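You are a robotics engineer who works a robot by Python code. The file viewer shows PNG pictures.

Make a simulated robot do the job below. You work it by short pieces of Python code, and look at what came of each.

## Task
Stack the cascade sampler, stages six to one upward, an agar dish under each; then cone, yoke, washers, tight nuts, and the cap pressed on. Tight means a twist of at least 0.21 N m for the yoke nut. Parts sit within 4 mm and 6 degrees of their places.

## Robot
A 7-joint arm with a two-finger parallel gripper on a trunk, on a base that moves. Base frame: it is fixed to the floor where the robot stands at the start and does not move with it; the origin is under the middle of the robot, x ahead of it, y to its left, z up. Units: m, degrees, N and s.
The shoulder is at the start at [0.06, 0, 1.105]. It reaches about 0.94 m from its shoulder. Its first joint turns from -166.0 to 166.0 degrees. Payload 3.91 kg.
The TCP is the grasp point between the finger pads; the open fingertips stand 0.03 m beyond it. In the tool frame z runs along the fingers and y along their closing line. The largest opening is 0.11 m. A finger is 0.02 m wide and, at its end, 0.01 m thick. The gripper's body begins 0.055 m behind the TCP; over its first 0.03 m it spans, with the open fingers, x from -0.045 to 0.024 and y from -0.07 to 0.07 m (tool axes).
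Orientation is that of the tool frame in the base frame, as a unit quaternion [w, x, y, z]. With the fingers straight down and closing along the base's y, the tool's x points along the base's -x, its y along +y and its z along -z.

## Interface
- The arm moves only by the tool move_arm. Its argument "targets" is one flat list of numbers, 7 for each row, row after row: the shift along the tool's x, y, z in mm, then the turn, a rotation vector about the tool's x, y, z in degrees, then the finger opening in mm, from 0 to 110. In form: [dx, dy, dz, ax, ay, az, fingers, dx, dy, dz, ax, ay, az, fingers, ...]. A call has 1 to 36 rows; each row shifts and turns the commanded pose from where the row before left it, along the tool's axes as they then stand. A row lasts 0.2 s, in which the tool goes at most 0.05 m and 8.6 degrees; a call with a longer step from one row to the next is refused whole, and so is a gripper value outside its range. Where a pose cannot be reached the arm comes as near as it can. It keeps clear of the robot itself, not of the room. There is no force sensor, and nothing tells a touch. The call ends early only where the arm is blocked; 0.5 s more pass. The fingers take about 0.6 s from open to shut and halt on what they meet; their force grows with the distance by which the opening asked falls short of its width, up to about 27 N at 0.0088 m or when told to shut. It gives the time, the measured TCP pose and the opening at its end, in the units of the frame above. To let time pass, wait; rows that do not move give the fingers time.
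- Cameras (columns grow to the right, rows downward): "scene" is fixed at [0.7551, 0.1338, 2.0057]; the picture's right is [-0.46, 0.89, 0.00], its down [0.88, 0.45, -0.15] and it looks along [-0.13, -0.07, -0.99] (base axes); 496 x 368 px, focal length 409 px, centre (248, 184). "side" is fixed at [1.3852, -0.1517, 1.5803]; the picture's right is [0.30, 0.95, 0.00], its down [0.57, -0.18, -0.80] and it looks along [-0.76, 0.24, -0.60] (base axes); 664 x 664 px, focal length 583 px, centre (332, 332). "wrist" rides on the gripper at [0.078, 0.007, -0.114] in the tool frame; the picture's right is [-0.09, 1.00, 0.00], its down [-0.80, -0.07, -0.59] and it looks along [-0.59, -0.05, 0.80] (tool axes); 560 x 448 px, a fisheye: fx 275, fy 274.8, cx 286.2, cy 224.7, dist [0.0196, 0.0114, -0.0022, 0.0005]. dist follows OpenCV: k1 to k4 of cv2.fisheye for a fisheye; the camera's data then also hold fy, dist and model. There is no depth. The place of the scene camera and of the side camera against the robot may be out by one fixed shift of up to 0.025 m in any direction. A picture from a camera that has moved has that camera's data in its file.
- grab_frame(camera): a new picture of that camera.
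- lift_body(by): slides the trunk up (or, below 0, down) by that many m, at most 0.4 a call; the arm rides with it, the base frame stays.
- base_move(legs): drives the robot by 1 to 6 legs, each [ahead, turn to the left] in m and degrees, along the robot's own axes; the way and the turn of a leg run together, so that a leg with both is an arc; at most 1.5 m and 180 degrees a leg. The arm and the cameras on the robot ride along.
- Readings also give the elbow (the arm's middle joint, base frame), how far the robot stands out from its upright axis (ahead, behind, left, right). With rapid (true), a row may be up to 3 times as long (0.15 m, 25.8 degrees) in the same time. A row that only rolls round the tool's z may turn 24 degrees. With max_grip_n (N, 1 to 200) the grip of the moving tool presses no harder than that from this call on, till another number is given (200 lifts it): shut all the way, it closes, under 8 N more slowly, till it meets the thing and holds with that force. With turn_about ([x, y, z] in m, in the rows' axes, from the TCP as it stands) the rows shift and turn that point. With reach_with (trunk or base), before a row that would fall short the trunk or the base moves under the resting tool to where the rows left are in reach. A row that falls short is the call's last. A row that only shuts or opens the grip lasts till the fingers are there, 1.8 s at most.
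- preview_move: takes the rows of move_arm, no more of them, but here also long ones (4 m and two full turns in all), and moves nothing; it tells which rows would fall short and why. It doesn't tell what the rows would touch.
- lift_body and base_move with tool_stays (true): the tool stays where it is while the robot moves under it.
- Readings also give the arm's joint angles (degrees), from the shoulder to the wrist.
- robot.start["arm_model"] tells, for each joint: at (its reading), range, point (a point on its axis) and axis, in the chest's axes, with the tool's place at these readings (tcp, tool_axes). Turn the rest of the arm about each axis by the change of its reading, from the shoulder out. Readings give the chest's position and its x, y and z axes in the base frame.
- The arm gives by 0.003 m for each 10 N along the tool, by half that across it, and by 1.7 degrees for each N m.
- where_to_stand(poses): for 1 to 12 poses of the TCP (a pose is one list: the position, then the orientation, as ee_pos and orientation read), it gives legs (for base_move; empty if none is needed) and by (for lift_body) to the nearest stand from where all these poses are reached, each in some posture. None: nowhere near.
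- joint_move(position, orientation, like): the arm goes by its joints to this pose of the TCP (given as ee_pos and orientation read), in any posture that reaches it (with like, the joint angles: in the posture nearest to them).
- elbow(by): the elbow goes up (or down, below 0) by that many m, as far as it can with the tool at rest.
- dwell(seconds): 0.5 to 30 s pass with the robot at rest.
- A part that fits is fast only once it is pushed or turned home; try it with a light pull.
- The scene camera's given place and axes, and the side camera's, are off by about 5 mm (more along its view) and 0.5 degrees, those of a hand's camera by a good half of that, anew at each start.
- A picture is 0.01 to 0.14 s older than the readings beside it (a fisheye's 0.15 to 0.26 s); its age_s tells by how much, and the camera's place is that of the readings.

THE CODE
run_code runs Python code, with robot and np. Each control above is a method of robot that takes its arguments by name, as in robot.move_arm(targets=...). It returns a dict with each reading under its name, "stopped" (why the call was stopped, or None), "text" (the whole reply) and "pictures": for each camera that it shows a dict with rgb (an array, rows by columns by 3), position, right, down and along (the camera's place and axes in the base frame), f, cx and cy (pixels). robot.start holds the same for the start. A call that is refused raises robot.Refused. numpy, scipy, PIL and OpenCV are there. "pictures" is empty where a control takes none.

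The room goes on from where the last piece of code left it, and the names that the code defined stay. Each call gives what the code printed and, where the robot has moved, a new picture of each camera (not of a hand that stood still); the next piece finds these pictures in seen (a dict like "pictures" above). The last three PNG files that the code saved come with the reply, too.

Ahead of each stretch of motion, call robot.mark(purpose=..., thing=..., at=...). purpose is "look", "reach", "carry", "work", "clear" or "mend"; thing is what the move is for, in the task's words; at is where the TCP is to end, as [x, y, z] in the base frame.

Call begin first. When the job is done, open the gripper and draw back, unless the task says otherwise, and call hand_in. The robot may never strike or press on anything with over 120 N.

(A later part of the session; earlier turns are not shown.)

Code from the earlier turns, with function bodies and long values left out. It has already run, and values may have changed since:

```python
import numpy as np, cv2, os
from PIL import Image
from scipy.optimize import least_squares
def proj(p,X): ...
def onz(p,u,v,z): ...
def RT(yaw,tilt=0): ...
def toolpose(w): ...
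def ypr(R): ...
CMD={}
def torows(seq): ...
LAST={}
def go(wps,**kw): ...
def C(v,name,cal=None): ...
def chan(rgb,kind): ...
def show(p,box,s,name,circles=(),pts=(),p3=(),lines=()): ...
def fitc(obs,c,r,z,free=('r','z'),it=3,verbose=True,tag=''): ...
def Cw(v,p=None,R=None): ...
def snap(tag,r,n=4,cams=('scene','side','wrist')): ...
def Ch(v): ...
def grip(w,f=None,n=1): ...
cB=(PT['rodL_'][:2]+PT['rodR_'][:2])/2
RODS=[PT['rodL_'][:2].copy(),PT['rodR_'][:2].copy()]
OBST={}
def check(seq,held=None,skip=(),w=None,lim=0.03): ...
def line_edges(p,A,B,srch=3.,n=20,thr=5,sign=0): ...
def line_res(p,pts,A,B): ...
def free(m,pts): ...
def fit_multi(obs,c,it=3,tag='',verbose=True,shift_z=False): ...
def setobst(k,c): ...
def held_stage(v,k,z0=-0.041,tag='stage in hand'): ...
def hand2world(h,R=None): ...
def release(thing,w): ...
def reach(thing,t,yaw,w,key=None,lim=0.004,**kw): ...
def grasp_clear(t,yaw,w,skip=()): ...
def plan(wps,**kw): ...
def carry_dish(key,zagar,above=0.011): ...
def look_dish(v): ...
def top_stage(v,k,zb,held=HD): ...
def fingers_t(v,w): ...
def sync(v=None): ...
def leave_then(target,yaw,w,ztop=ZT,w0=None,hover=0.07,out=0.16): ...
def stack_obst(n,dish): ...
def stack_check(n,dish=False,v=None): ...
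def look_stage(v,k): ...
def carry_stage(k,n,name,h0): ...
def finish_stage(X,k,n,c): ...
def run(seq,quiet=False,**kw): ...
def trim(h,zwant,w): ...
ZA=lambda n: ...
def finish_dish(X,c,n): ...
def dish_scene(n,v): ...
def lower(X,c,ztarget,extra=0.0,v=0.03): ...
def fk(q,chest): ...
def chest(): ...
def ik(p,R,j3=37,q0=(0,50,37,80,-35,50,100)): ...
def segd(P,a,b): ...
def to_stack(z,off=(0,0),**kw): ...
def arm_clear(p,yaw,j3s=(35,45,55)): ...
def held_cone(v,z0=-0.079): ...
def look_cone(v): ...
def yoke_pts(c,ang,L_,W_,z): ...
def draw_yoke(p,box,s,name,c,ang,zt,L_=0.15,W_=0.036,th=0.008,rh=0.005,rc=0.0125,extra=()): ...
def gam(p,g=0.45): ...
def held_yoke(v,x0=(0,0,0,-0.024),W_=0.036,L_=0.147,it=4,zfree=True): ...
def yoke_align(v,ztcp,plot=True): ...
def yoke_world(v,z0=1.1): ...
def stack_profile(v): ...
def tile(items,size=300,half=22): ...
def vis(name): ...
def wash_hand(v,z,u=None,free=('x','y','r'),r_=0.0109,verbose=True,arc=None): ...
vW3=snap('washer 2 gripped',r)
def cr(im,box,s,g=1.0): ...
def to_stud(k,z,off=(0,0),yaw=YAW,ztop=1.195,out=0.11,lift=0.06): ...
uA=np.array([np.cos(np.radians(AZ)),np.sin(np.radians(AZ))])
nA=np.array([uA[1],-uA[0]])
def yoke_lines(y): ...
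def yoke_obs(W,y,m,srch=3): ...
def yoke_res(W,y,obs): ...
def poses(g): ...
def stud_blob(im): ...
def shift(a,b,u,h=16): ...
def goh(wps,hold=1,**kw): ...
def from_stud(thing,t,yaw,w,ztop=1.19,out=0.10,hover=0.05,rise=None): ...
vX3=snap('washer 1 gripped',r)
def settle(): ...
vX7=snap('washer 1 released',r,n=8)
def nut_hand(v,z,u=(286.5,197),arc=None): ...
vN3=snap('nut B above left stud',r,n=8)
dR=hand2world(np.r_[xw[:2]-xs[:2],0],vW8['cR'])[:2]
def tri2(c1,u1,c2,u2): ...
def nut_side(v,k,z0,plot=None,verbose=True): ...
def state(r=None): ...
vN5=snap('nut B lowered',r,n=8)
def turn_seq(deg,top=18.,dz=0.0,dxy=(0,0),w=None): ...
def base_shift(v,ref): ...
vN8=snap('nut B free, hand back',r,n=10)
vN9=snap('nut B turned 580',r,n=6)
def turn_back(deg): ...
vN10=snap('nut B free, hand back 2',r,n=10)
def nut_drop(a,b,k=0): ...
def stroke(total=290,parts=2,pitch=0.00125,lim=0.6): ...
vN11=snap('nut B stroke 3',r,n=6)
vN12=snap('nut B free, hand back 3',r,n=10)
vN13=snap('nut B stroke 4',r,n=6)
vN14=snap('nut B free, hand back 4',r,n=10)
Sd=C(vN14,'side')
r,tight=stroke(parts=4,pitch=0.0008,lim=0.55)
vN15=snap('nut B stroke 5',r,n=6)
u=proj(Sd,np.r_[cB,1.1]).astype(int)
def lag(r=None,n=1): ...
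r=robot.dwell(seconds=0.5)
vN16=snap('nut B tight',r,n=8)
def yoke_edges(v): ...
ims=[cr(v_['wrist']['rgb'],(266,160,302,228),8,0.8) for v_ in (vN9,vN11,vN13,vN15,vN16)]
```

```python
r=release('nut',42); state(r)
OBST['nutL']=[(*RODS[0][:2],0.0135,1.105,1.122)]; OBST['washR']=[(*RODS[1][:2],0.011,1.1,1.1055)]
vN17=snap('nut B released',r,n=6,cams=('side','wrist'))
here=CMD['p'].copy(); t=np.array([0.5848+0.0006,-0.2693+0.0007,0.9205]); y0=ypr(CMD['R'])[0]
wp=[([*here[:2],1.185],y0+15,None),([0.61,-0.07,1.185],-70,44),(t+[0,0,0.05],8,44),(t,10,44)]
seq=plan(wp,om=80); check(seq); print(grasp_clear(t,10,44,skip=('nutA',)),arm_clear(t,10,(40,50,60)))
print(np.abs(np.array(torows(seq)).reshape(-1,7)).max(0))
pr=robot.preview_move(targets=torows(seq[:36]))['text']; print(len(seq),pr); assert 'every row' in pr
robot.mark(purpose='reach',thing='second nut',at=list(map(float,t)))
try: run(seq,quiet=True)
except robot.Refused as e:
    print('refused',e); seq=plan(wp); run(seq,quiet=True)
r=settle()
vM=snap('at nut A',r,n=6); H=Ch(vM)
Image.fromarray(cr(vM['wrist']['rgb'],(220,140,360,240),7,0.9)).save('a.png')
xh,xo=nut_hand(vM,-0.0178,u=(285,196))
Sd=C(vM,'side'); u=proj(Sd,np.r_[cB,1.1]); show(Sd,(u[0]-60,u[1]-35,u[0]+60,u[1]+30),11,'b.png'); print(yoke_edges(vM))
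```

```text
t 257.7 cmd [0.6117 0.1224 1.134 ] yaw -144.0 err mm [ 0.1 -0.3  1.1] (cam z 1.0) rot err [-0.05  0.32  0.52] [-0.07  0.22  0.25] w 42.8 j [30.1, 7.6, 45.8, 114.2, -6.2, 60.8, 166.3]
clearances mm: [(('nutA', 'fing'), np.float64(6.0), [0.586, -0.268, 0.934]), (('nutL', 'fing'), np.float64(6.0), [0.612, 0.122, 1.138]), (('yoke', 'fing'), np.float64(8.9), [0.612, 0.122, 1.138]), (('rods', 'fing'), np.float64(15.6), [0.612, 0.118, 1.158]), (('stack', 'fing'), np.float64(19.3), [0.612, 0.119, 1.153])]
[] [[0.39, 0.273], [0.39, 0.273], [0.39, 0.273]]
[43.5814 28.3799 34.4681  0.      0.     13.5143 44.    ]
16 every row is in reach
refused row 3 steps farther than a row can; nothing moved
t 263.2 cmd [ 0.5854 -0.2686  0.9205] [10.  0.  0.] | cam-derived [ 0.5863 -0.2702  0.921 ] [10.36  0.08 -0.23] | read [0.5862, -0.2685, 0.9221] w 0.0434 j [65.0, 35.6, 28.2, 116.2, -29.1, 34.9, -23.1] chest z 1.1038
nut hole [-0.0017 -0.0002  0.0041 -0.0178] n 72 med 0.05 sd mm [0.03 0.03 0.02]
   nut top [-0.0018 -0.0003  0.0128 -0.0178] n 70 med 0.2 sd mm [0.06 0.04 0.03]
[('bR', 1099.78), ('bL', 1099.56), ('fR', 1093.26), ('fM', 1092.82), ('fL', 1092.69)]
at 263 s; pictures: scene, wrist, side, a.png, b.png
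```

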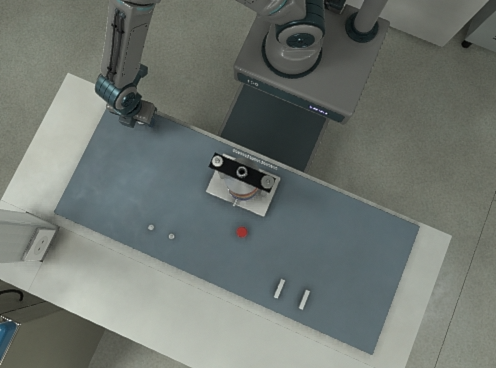

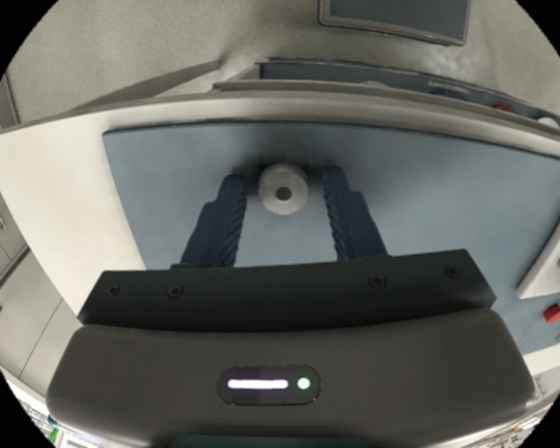

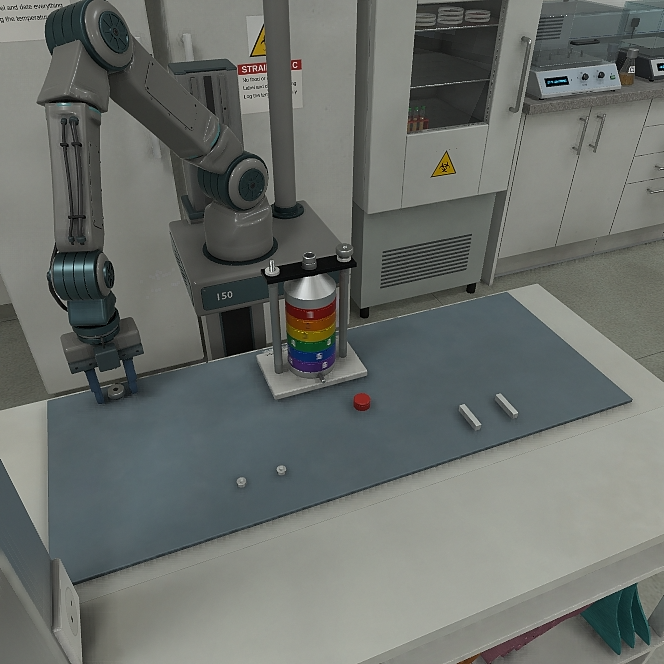

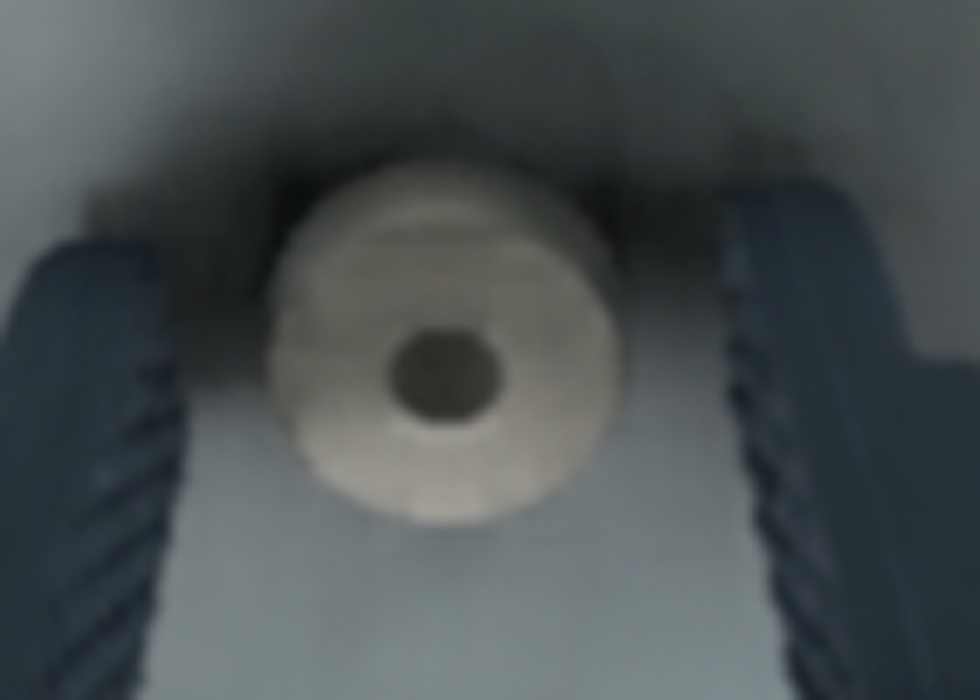

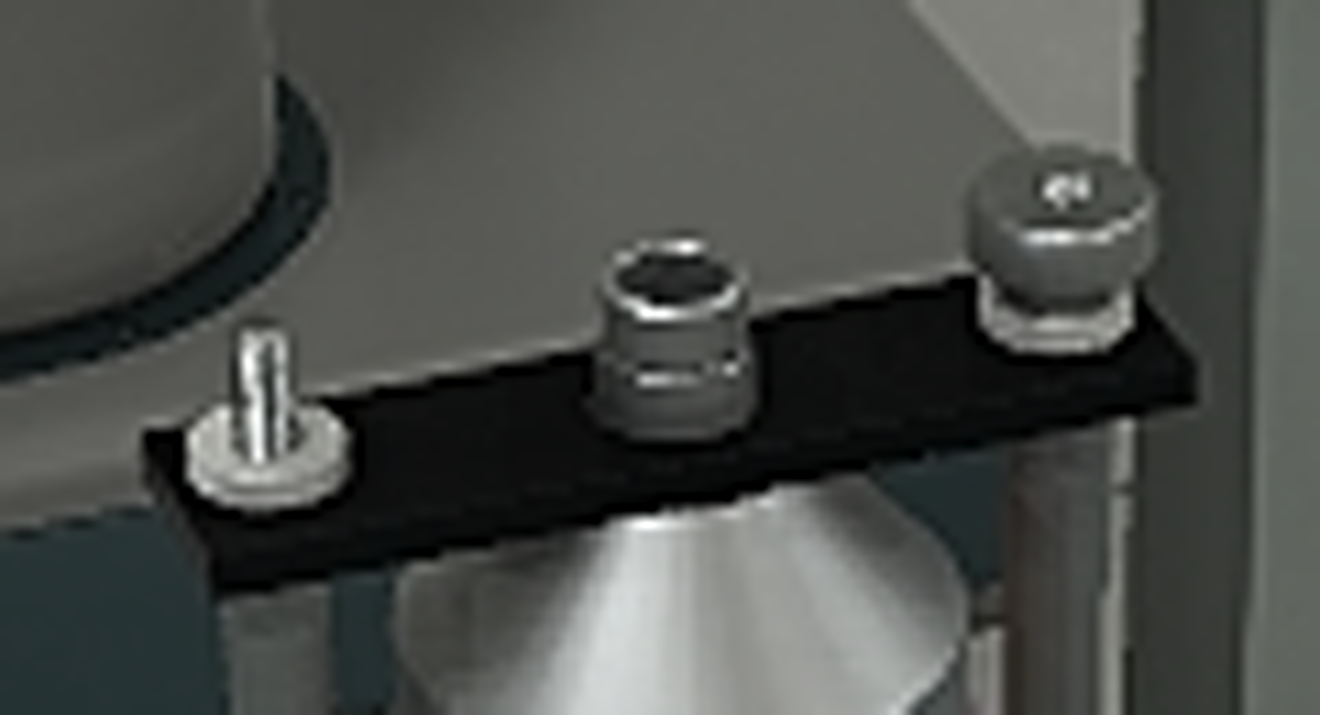

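```python
r=grip(0,200)
vM2=snap('nut A gripped',r); assert 0.022<r['width']<0.029
xh,xo=nut_hand(vM2,-0.019,u=(284,194),arc=[(-60,60),(120,240)]); assert np.abs(xh[:2]).max()<0.0025
OBST.pop('nutA',None)
hw=hand2world([xh[0],xh[1],0],RT(160))[:2]
here=CMD['p'].copy(); c=np.array(RODS[1][:2])+[0.0003,0.0004]-hw; u=here[:2]-c; u/=np.linalg.norm(u)
wp=[(here+[0,0,0.06],25,None),([*(c+u*0.1),1.195],115,None),([*c,1.195],150,None),([*c,1.1645],160,None)]
seq=plan(wp,om=42); check(seq,held=(0.0135,0.018,0.036),w=27)
pr=robot.preview_move(targets=torows(seq[:36]))['text']; print(len(seq),pr); assert 'every row' in pr
robot.mark(purpose='carry',thing='second nut',at=[*map(float,RODS[1][:2]),1.143])
run(seq,quiet=True); r=settle()
vM3=snap('nut A above right stud',r,n=8)
def nut_over(v,k,dW,ztop,zh):
    p,R=toolpose(v['wrist']); W=Cw(v,p,R); Sd=C(v,'side'); c=np.array(RODS[k][:2])
    xh,_=fitc([(Ch(v),'lum',1,3,None)],onz(Ch(v),284,194,zh),0.004,zh,free=('x','y','r'),tag='nut hole in hand')
    a,_=fitc([(W,'lum',-1,3,[(-85,85)])],c+dW,0.0108,1.1005,free=('x','y'),tag='washer bottom'); off=a[:2]-c-dW; print('  off',off*1000)
    xn=nut_side(v,k,ztop,'b.png'); un=proj(Sd,np.r_[xn[:2],xn[3]]); uw=proj(Ch(v),np.r_[xh[:2],xh[3]])
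    X,res=tri2(Sd,un,Cw(v,p-np.r_[off,0],R),uw); print('nut top',X,'off mm',(X[:2]-c)*1000,res)
    show(W,(230,110,340,230),8,'a.png',circles=[(a[:2],0.0108,1.1005),(c+off,0.004,1.105)]); return X
X=nut_over(vM3,1,dR,1.145,-0.019)
```

```text
t 263.8 cmd [ 0.5854 -0.2686  0.9205] [10.  0.  0.] | cam-derived [ 0.5863 -0.2702  0.9211] [10.36  0.08 -0.22] | read [0.5862, -0.2685, 0.9222] w 0.0263 j [65.0, 35.6, 28.2, 116.2, -29.1, 34.9, -23.1] chest z 1.1038
nut hole [-0.0012 -0.0003  0.0042 -0.019 ] n 72 med 0.1 sd mm [0.03 0.03 0.02]
   nut top [-0.002  -0.0011  0.0137 -0.019 ] n 53 med 0.42 sd mm [0.06 0.12 0.05]
clearances mm: [(('rods', 'held'), np.float64(4.5), [0.621, 0.002, 1.164]), (('rods', 'fing'), np.float64(14.0), [0.621, 0.002, 1.164]), (('washR', 'held'), np.float64(23.0), [0.621, 0.002, 1.164]), (('stack', 'fing'), np.float64(27.2), [0.621, 0.002, 1.164]), (('yoke', 'held'), np.float64(29.0), [0.621, 0.002, 1.164]), (('washR', 'fing'), np.float64(29.1), [0.621, 0.002, 1.164])]
21 every row is in reach
t 269.0 cmd [0.6205 0.0022 1.1645] [160.   0.   0.] | cam-derived [0.6202 0.0019 1.165 ] [160.35  -0.35   0.09] | read [0.6213, 0.0037, 1.1653] w 0.0267 j [79.7, 18.1, 87.5, 111.9, -19.4, 68.8, -141.0] chest z 1.1033
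nut hole in hand [-0.0012 -0.0003  0.0042 -0.019 ] n 69 med 0.1 sd mm [0.04 0.03 0.03]
washer bottom [0.6197 0.002  0.0108 1.1005] n 42 med 0.19 sd mm [0.07 0.08]
  off [-1.7079 -0.4555]
nut hole in side view: dy 0.3 mm, top z 1.1449, dark 26
nut top [0.6229 0.002  1.1458] off mm [1.4687 0.3427] [ 0.2092 -0.0648  0.2107 -0.0917]
at 269 s; pictures: scene, wrist, side, b.png, a.png
```

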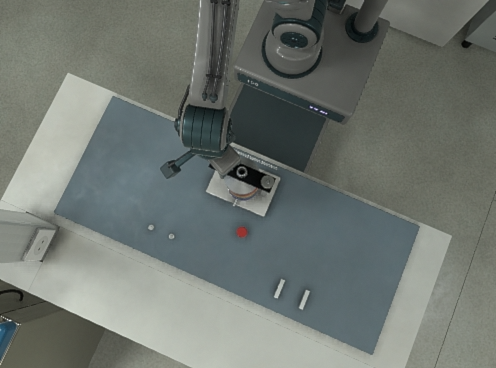

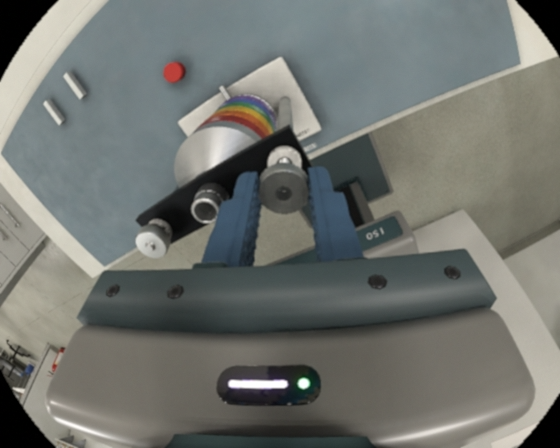

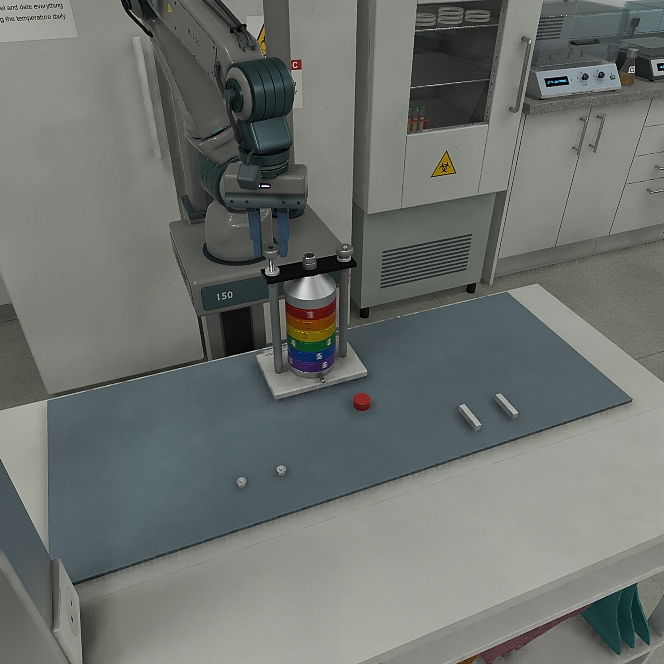

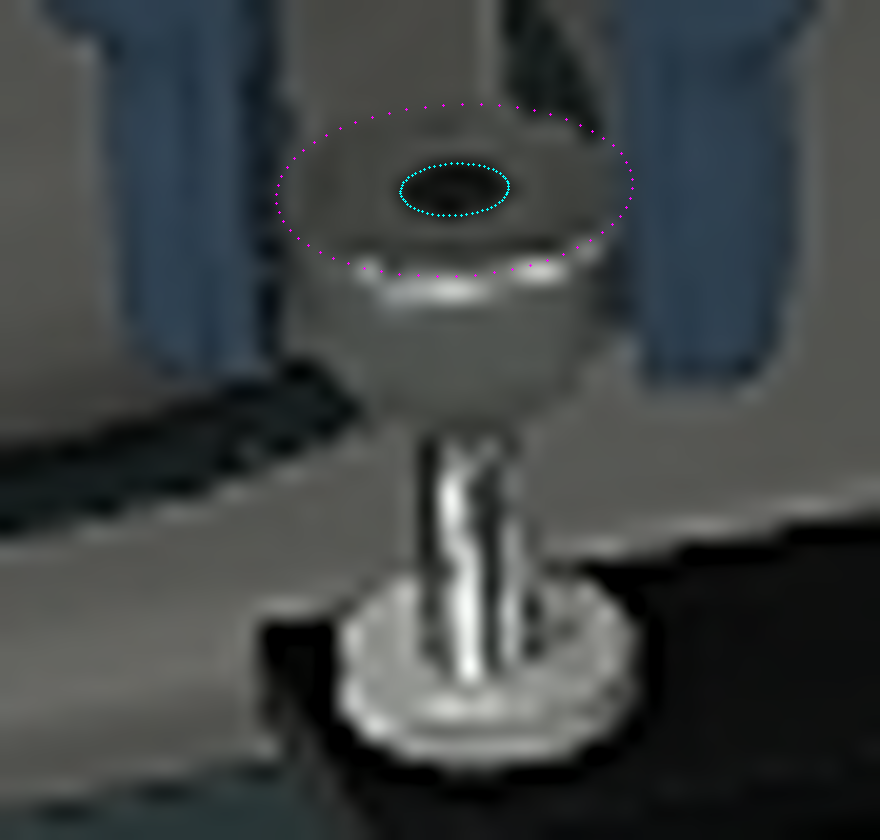

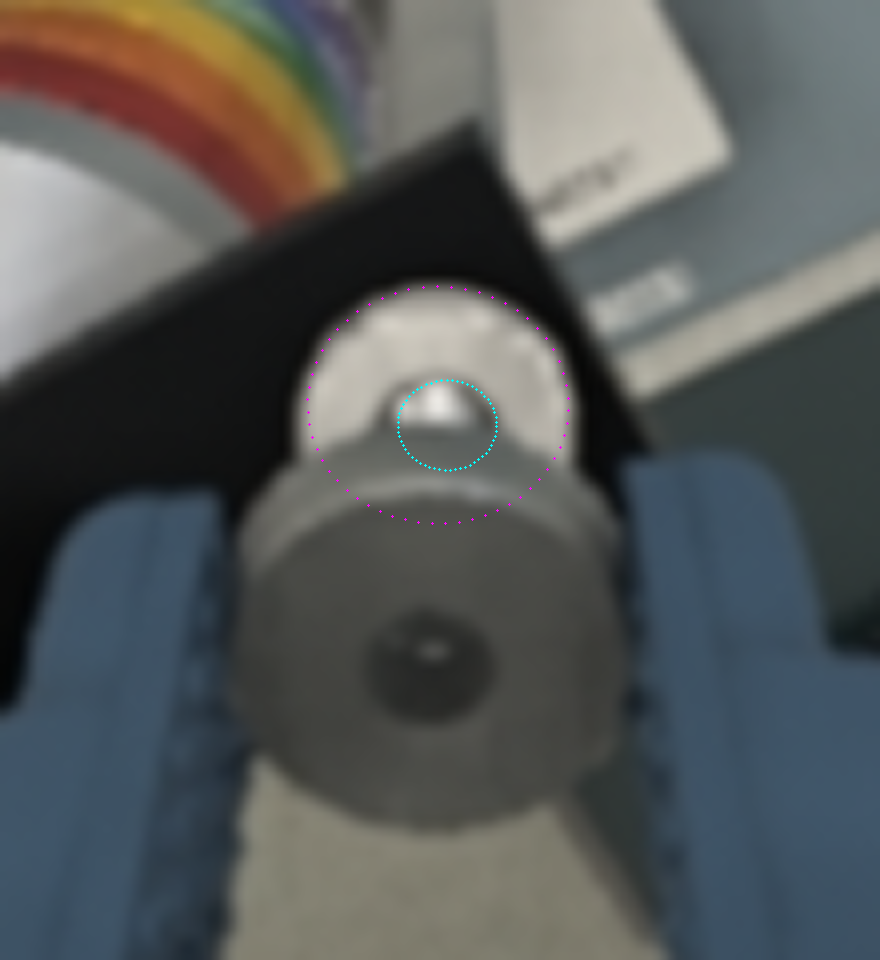

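```python
here=CMD['p'].copy(); d=np.array([-0.0011,-0.0003,-0.0105])
r=go([(here+d*[1,1,0.3],None,None),(here+d,None,None)],v=0.025,acc=0.3,quiet=True); e,a=state(r)
if e[2]<2.5 and not r['stopped']:
    r=go([(CMD['p']+[0,0,-0.0118],None,None)],v=0.025,acc=0.3,quiet=True); e,a=state(r)
r=settle(); vM4=snap('nut A lowered',r,n=8)
xn=nut_side(vM4,1,CMD['p'][2]+e[2]/1000-0.0195,'b.png')
Image.fromarray(cr(vM4['wrist']['rgb'],(240,140,330,230),9,0.8)).save('a.png')
print(robot.preview_move(targets=torows(turn_seq(320,top=21)))['text'][:300])
```

```text
t 270.0 cmd [0.6194 0.0019 1.154 ] yaw 160.0 err mm [0.  0.5 0. ] (cam z -0.1) rot err [0.   0.3  0.13] [-0.05  0.36  0.19] w 26.7 j [79.0, 18.5, 86.6, 113.3, -20.1, 67.1, -140.4]
t 271.1 cmd [0.6194 0.0019 1.1422] yaw 160.0 err mm [-0.1  0.3  4.1] (cam z 4.5) rot err [0.2  0.15 0.32] [0.13 0.09 0.19] w 26.7 j [77.8, 19.1, 85.3, 114.2, -20.8, 65.8, -139.8]
t 271.6 cmd [0.6194 0.0019 1.1422] [160.   0.   0.] | cam-derived [0.6193 0.0014 1.1466] [160.3   -0.23  -0.11] | read [0.6193, 0.0029, 1.1458] w 0.0267 j [77.8, 19.1, 85.4, 114.2, -20.8, 65.9, -139.8] chest z 1.1034
nut hole in side view: dy -0.1 mm, top z 1.1267, dark 39
every row is in reach
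at 272 s; pictures: scene, wrist, side, b.png, a.png
```

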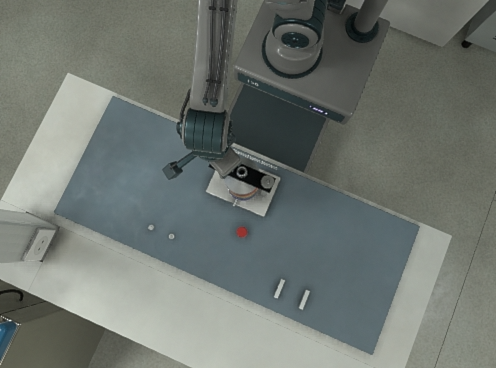

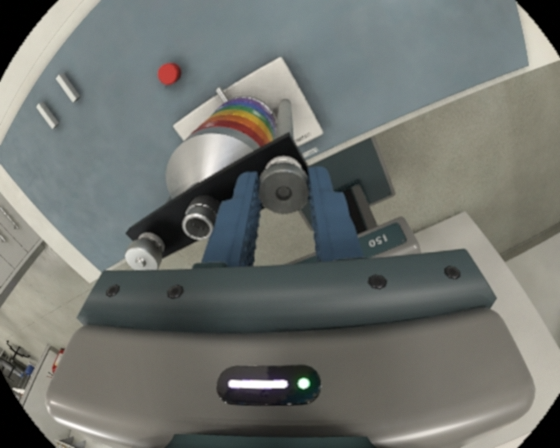

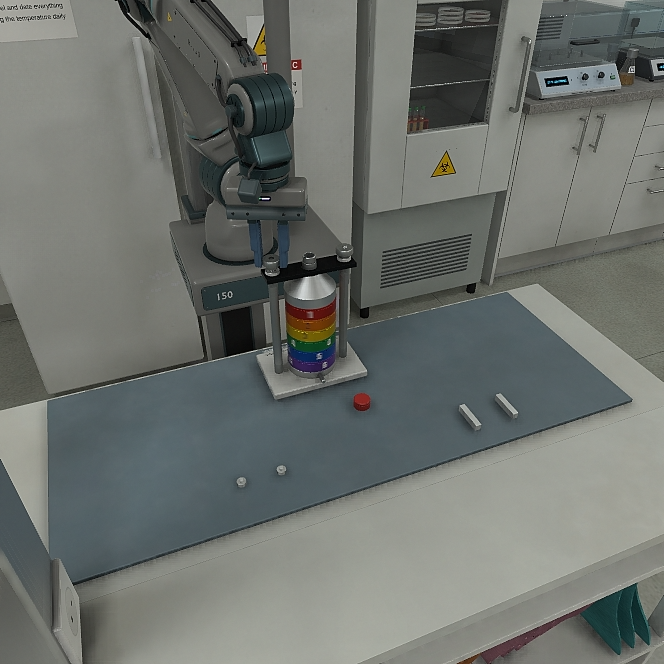

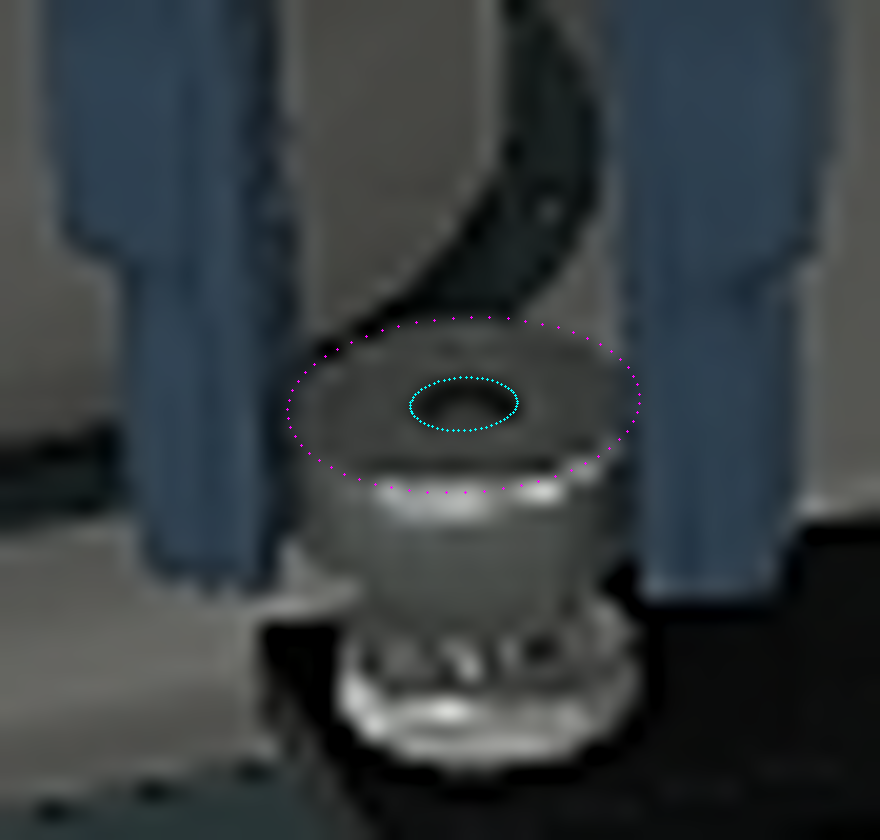

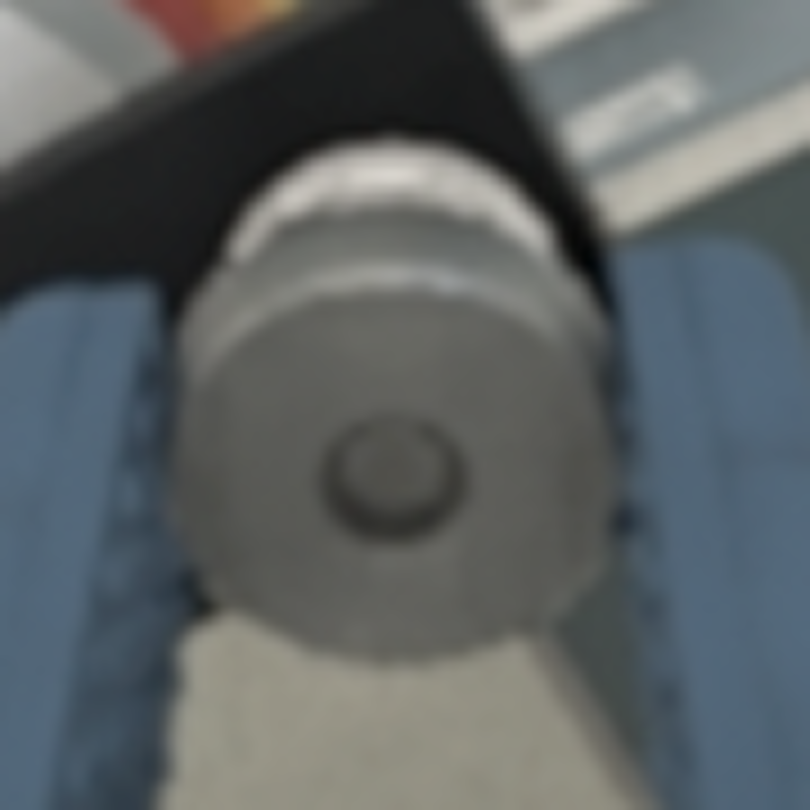

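```python
def turn_about_seq(deg,h,top=21.,dz=0.0,dxy=(0,0)):
    R0_=CMD['R'].copy(); return [(p+hand2world(h,R0_)-hand2world(h,R),R,w) for p,R,w in turn_seq(deg,top,dz,dxy)]
robot.mark(purpose='work',thing='second nut',at=list(map(float,CMD['p'])))
seq=turn_about_seq(320,[-0.0012,0,0],dz=-0.0002,dxy=(0.0002,0.0002))
try: r=run(seq,quiet=True)
except robot.Refused as e:
    print('refused',e); r=run(turn_seq(320,top=21,dz=-0.0002),quiet=True)
state(r); vM5=snap('nut A stroke 1',r,n=6); print(base_shift(vM5,vM4))
r=run([(CMD['p'].copy(),CMD['R'].copy(),38.0)],quiet=True); state(r)
cR=np.array([0.6208,0.0020])
seq=turn_seq(-320,top=23.5,dxy=cR-CMD['p'][:2],dz=1.1392-CMD['p'][2])
try: r=run(seq,quiet=True)
except robot.Refused as e:
    print('refused',e); r=run(turn_seq(-320,top=23.5),quiet=True)
state(r)
vM6=snap('nut A back 1',r,n=8)
Sd=C(vM6,'side'); uR=proj(Sd,np.r_[RODS[1][:2],1.116]).astype(int)
Image.fromarray(np.hstack([cr(v_['side']['rgb'],(uR[0]-16,uR[1]-14,uR[0]+17,uR[1]+16),20,0.7) for v_ in (vM4,vM6)])).save('b.png')
Image.fromarray(np.hstack([cr(v_['wrist']['rgb'],(245,150,325,230),8,0.8) for v_ in (vM5,vM6)])).save('a.png')
```

```text
t 275.3 cmd [0.6196 0.0013 1.142 ] yaw -160.0 err mm [-0.   0.7  2.7] (cam z 3.0) rot err [0.   0.25 0.18] [0.07 0.25 0.04] w 26.7 j [39.4, 4.7, 35.8, 114.4, -3.1, 62.0, 161.9]
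{'plateFR': array([-0.04, -0.03], dtype=float32), 'plateFL': array([-0.02, -0.04], dtype=float32), 'stack': array([-0.  ,  0.01], dtype=float32), 'rodR': array([-0.17, -1.93], dtype=float32), 'neck': array([-0.15, -0.03], dtype=float32)}
t 275.9 cmd [0.6196 0.0013 1.142 ] yaw -160.0 err mm [ 0.9 -0.1  1.1] (cam z 1.0) rot err [0.04 0.22 0.06] [ 0.07  0.25 -0.08] w 38.5 j [39.4, 4.8, 35.8, 114.5, -3.2, 61.9, 161.9]
t 279.3 cmd [0.6208 0.002  1.1392] yaw 160.0 err mm [-0.2  1.   0.1] (cam z -0.6) rot err [-0.16  0.02  0.61] [-0.23  0.04  0.44] w 38.5 j [76.1, 17.5, 82.5, 114.9, -19.5, 64.1, -141.6]
at 279 s; pictures: scene, wrist, side, b.png, a.png
```

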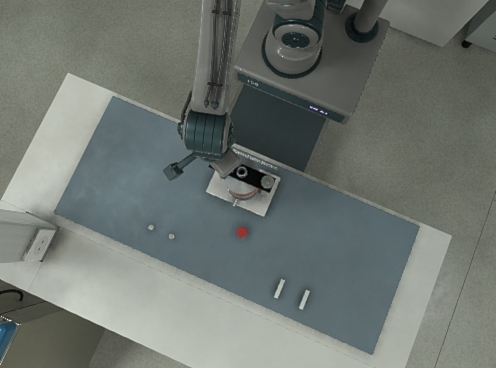

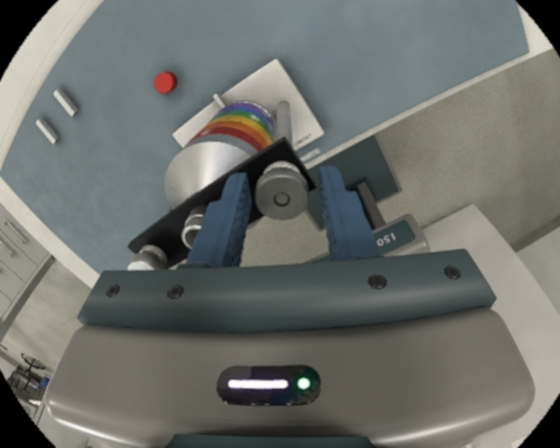

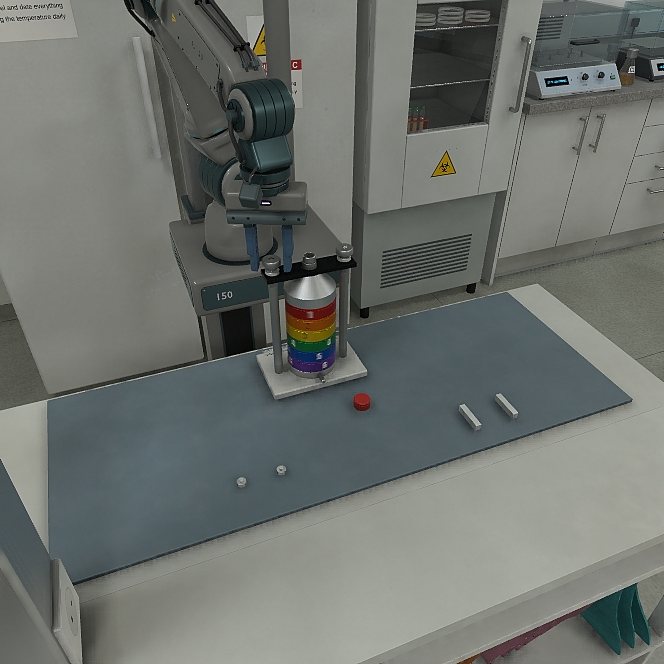

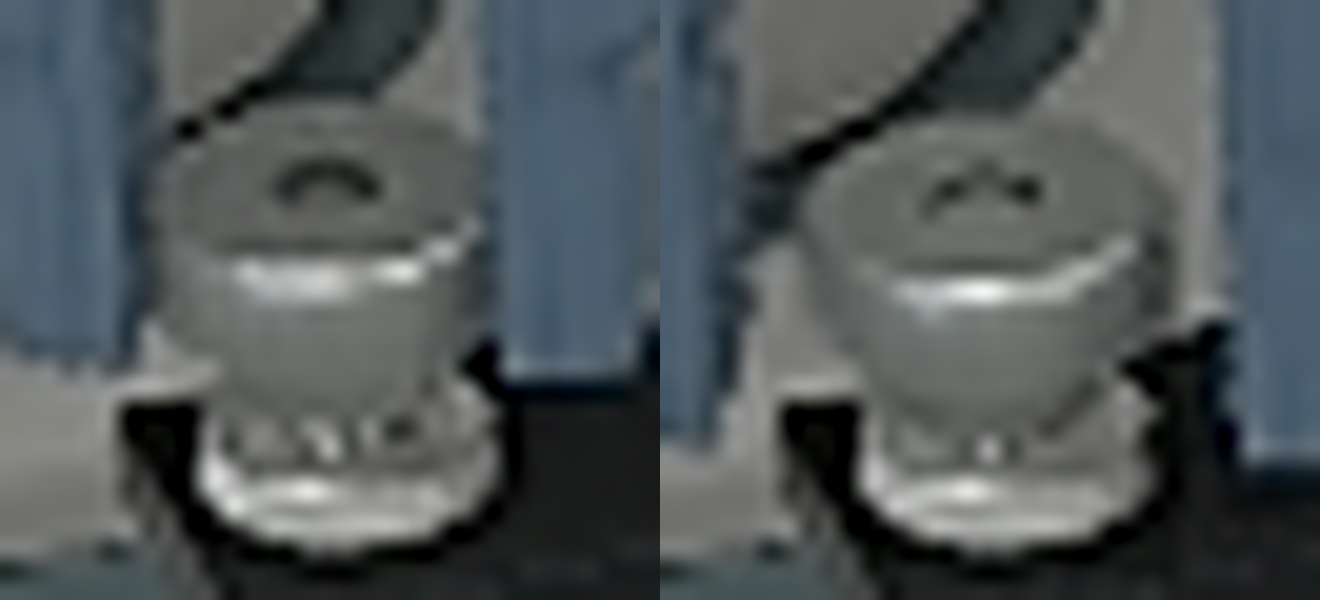

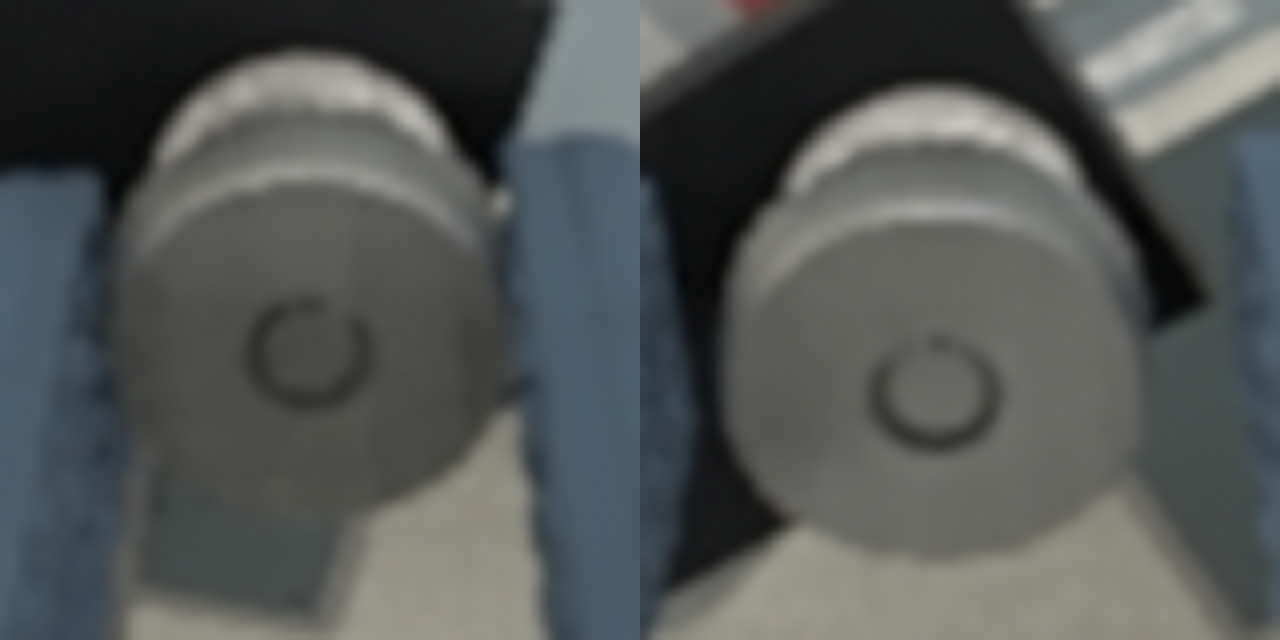

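```python
r=run([(CMD['p']+[0.0002,0.0004,0],CMD['R'].copy(),0.0)],quiet=True); state(r)
r=run(turn_seq(320,top=21,dz=-0.0011),quiet=True); e,a=state(r)
vM7=snap('nut A stroke 2',r,n=6,cams=('side','wrist'))
assert not r['stopped'] and np.abs(e).max()<3
r=turn_back(320); vM8=snap('nut A back 2',r,n=8,cams=('side','wrist'))
r,tight=stroke(320,parts=1,lim=9)
vM9=snap('nut A stroke 3',r,n=6); print(base_shift(vM9,vM4)); print(yoke_edges(vM8),yoke_edges(vM9))
Image.fromarray(np.hstack([cr(v_['side']['rgb'],(uR[0]-16,uR[1]-14,uR[0]+17,uR[1]+16),14,0.7) for v_ in (vM6,vM8,vM9)])).save('b.png')
Image.fromarray(np.hstack([cr(v_['wrist']['rgb'],(250,155,320,230),6,0.8) for v_ in (vM5,vM7,vM9)])).save('a.png')
```

```text
t 279.9 cmd [0.621  0.0024 1.1392] yaw 160.0 err mm [-0.5  0.8  0.2] (cam z -0.6) rot err [-0.19  0.02  0.57] [-0.23  0.04  0.44] w 26.9 j [76.1, 17.4, 82.4, 114.9, -19.5, 64.1, -141.5]
t 283.7 cmd [0.621  0.0024 1.1381] yaw -160.0 err mm [0.3 0.4 0.1] (cam z 0.5) rot err [0.21 0.09 0.37] [0.09 0.13 0.28] w 26.8 j [37.7, 5.0, 34.1, 114.8, -3.0, 61.2, 161.6]
t 287.8 cmd [0.621  0.0024 1.1381] yaw 160.0 err mm [0.7 0.2 0.3] (cam z 0.2) rot err [-0.24  0.3   0.48] [-0.3   0.29  0.42] w 37.8 j [75.2, 16.9, 81.1, 114.8, -18.8, 64.1, -142.2]
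t 288.4 cmd [0.621  0.0024 1.1381] yaw 160.0 err mm [ 1.  -0.2  0.2] (cam z 0.2) rot err [-0.26  0.32  0.44] [-0.3   0.29  0.42] w 27.2 j [75.1, 17.0, 81.0, 114.7, -18.9, 64.1, -142.1]
t 292.3 cmd [0.621  0.0024 1.137 ] yaw -160.0 err mm [-1.4 -0.1  1. ] (cam z 0.2) rot err [0.02 0.17 0.17] [0.07 0.25 0.04] w 27.2 j [36.4, 5.1, 32.9, 114.9, -3.1, 60.9, 161.9]
{'plateFR': array([-0.05, -0.04], dtype=float32), 'plateFL': array([-0.03, -0.03], dtype=float32), 'stack': array([-0.01,  0.02], dtype=float32), 'rodR': array([-0.  ,  0.29], dtype=float32), 'neck': array([-0.11, -0.05], dtype=float32)}
[('bR', 1099.17), ('bL', 1099.6), ('fR', 1093.25), ('fM', 1092.89), ('fL', 1092.68)] [('bR', 1099.58), ('bL', 1099.53), ('fR', 1093.24), ('fM', 1092.88), ('fL', 1092.68)]
at 292 s; pictures: scene, wrist, side, b.png, a.png
```

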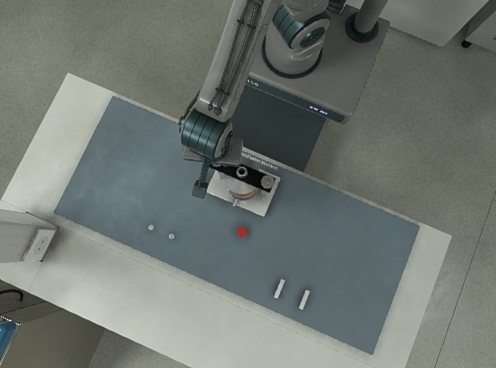

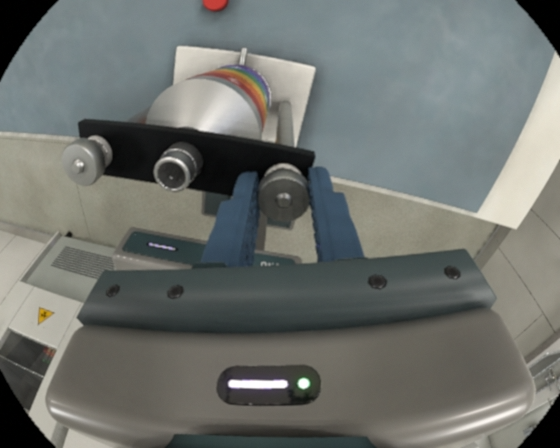

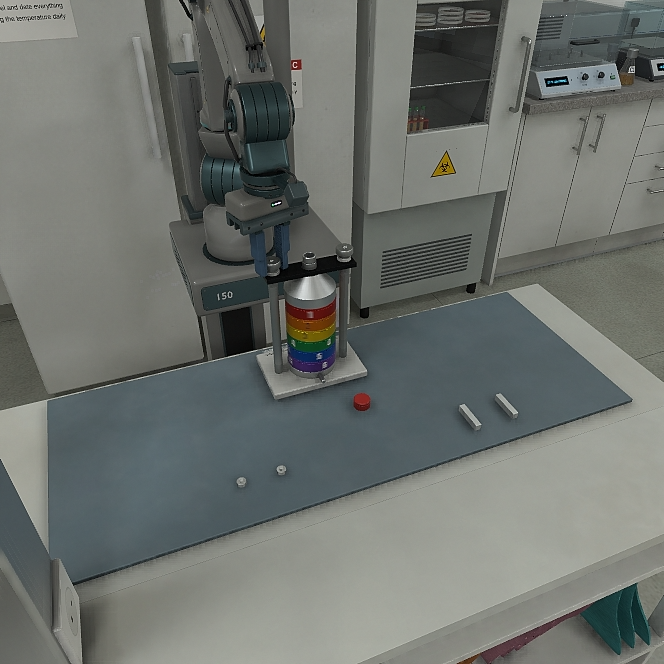

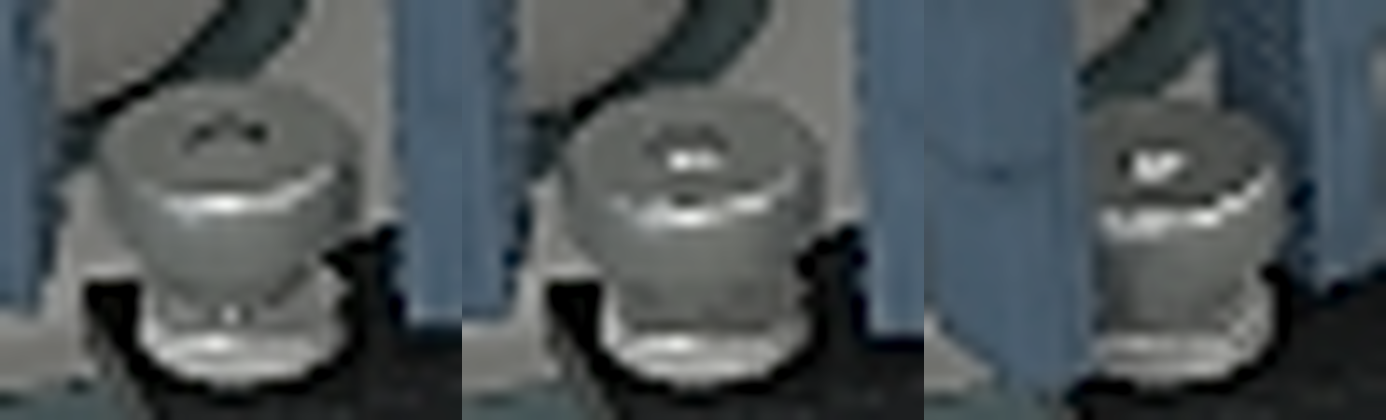

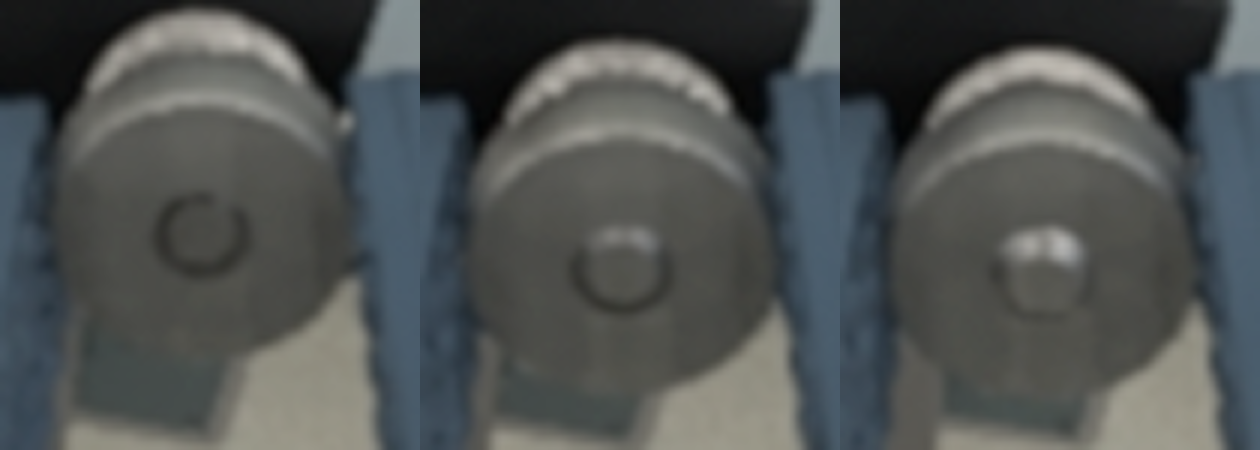

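```python
r=turn_back(320); vM10=snap('nut A back 3',r,n=8,cams=('side','wrist'))
r,tight=stroke(320,parts=2,lim=0.8)
vM11=snap('nut A stroke 4',r,n=8); print(base_shift(vM11,vM4)); print(yoke_edges(vM10),yoke_edges(vM11))
Image.fromarray(np.hstack([cr(v_['side']['rgb'],(uR[0]-16,uR[1]-14,uR[0]+17,uR[1]+16),14,0.7) for v_ in (vM8,vM10,vM11)])).save('b.png')
Image.fromarray(np.hstack([cr(v_['wrist']['rgb'],(250,155,320,230),6,0.8) for v_ in (vM7,vM9,vM11)])).save('a.png')
```

```text
t 296.3 cmd [0.621  0.0024 1.137 ] yaw 160.0 err mm [-0.4  0.8 -0.4] (cam z -0.2) rot err [-0.04  0.12  0.48] [-0.09  0.13  0.42] w 37.9 j [74.7, 16.4, 80.0, 115.1, -18.2, 63.4, -142.9]
t 296.9 cmd [0.621  0.0024 1.137 ] yaw 160.0 err mm [-0.3  0.4 -0.5] (cam z -0.3) rot err [0.   0.11 0.45] [-0.09  0.13  0.3 ] w 26.1 j [74.6, 16.4, 79.9, 115.0, -18.2, 63.3, -142.9]
t 299.1 cmd [0.621  0.0024 1.1364] yaw -0.0 err mm [ 0.3  0.8 -0.7] (cam z -0.5) rot err [0.17 0.32 0.44] [0.11 0.23 0.34] w 26.1 j [49.7, 6.4, 47.5, 115.1, -5.3, 60.9, 4.0]
t 301.8 cmd [0.621  0.0024 1.1359] yaw -160.0 err mm [ 0.7  0.7 -0.6] (cam z -0.4) rot err [0.14 0.23 0.39] [0.19 0.27 0.28] w 26.1 j [35.6, 5.2, 32.1, 115.1, -3.1, 60.7, 161.8]
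{'plateFR': array([-0.02, -0.01], dtype=float32), 'plateFL': array([-0.03, -0.03], dtype=float32), 'stack': array([-0.02,  0.02], dtype=float32), 'rodR': array([-0.  ,  0.17], dtype=float32), 'neck': array([-0.13, -0.04], dtype=float32)}
[('bR', 1099.8), ('bL', 1099.59), ('fR', 1093.23), ('fM', 1092.88), ('fL', 1092.68)] [('bR', 1099.91), ('bL', 1099.54), ('fR', 1093.27), ('fM', 1092.86), ('fL', 1092.68)]
at 302 s; pictures: scene, wrist, side, b.png, a.png
```

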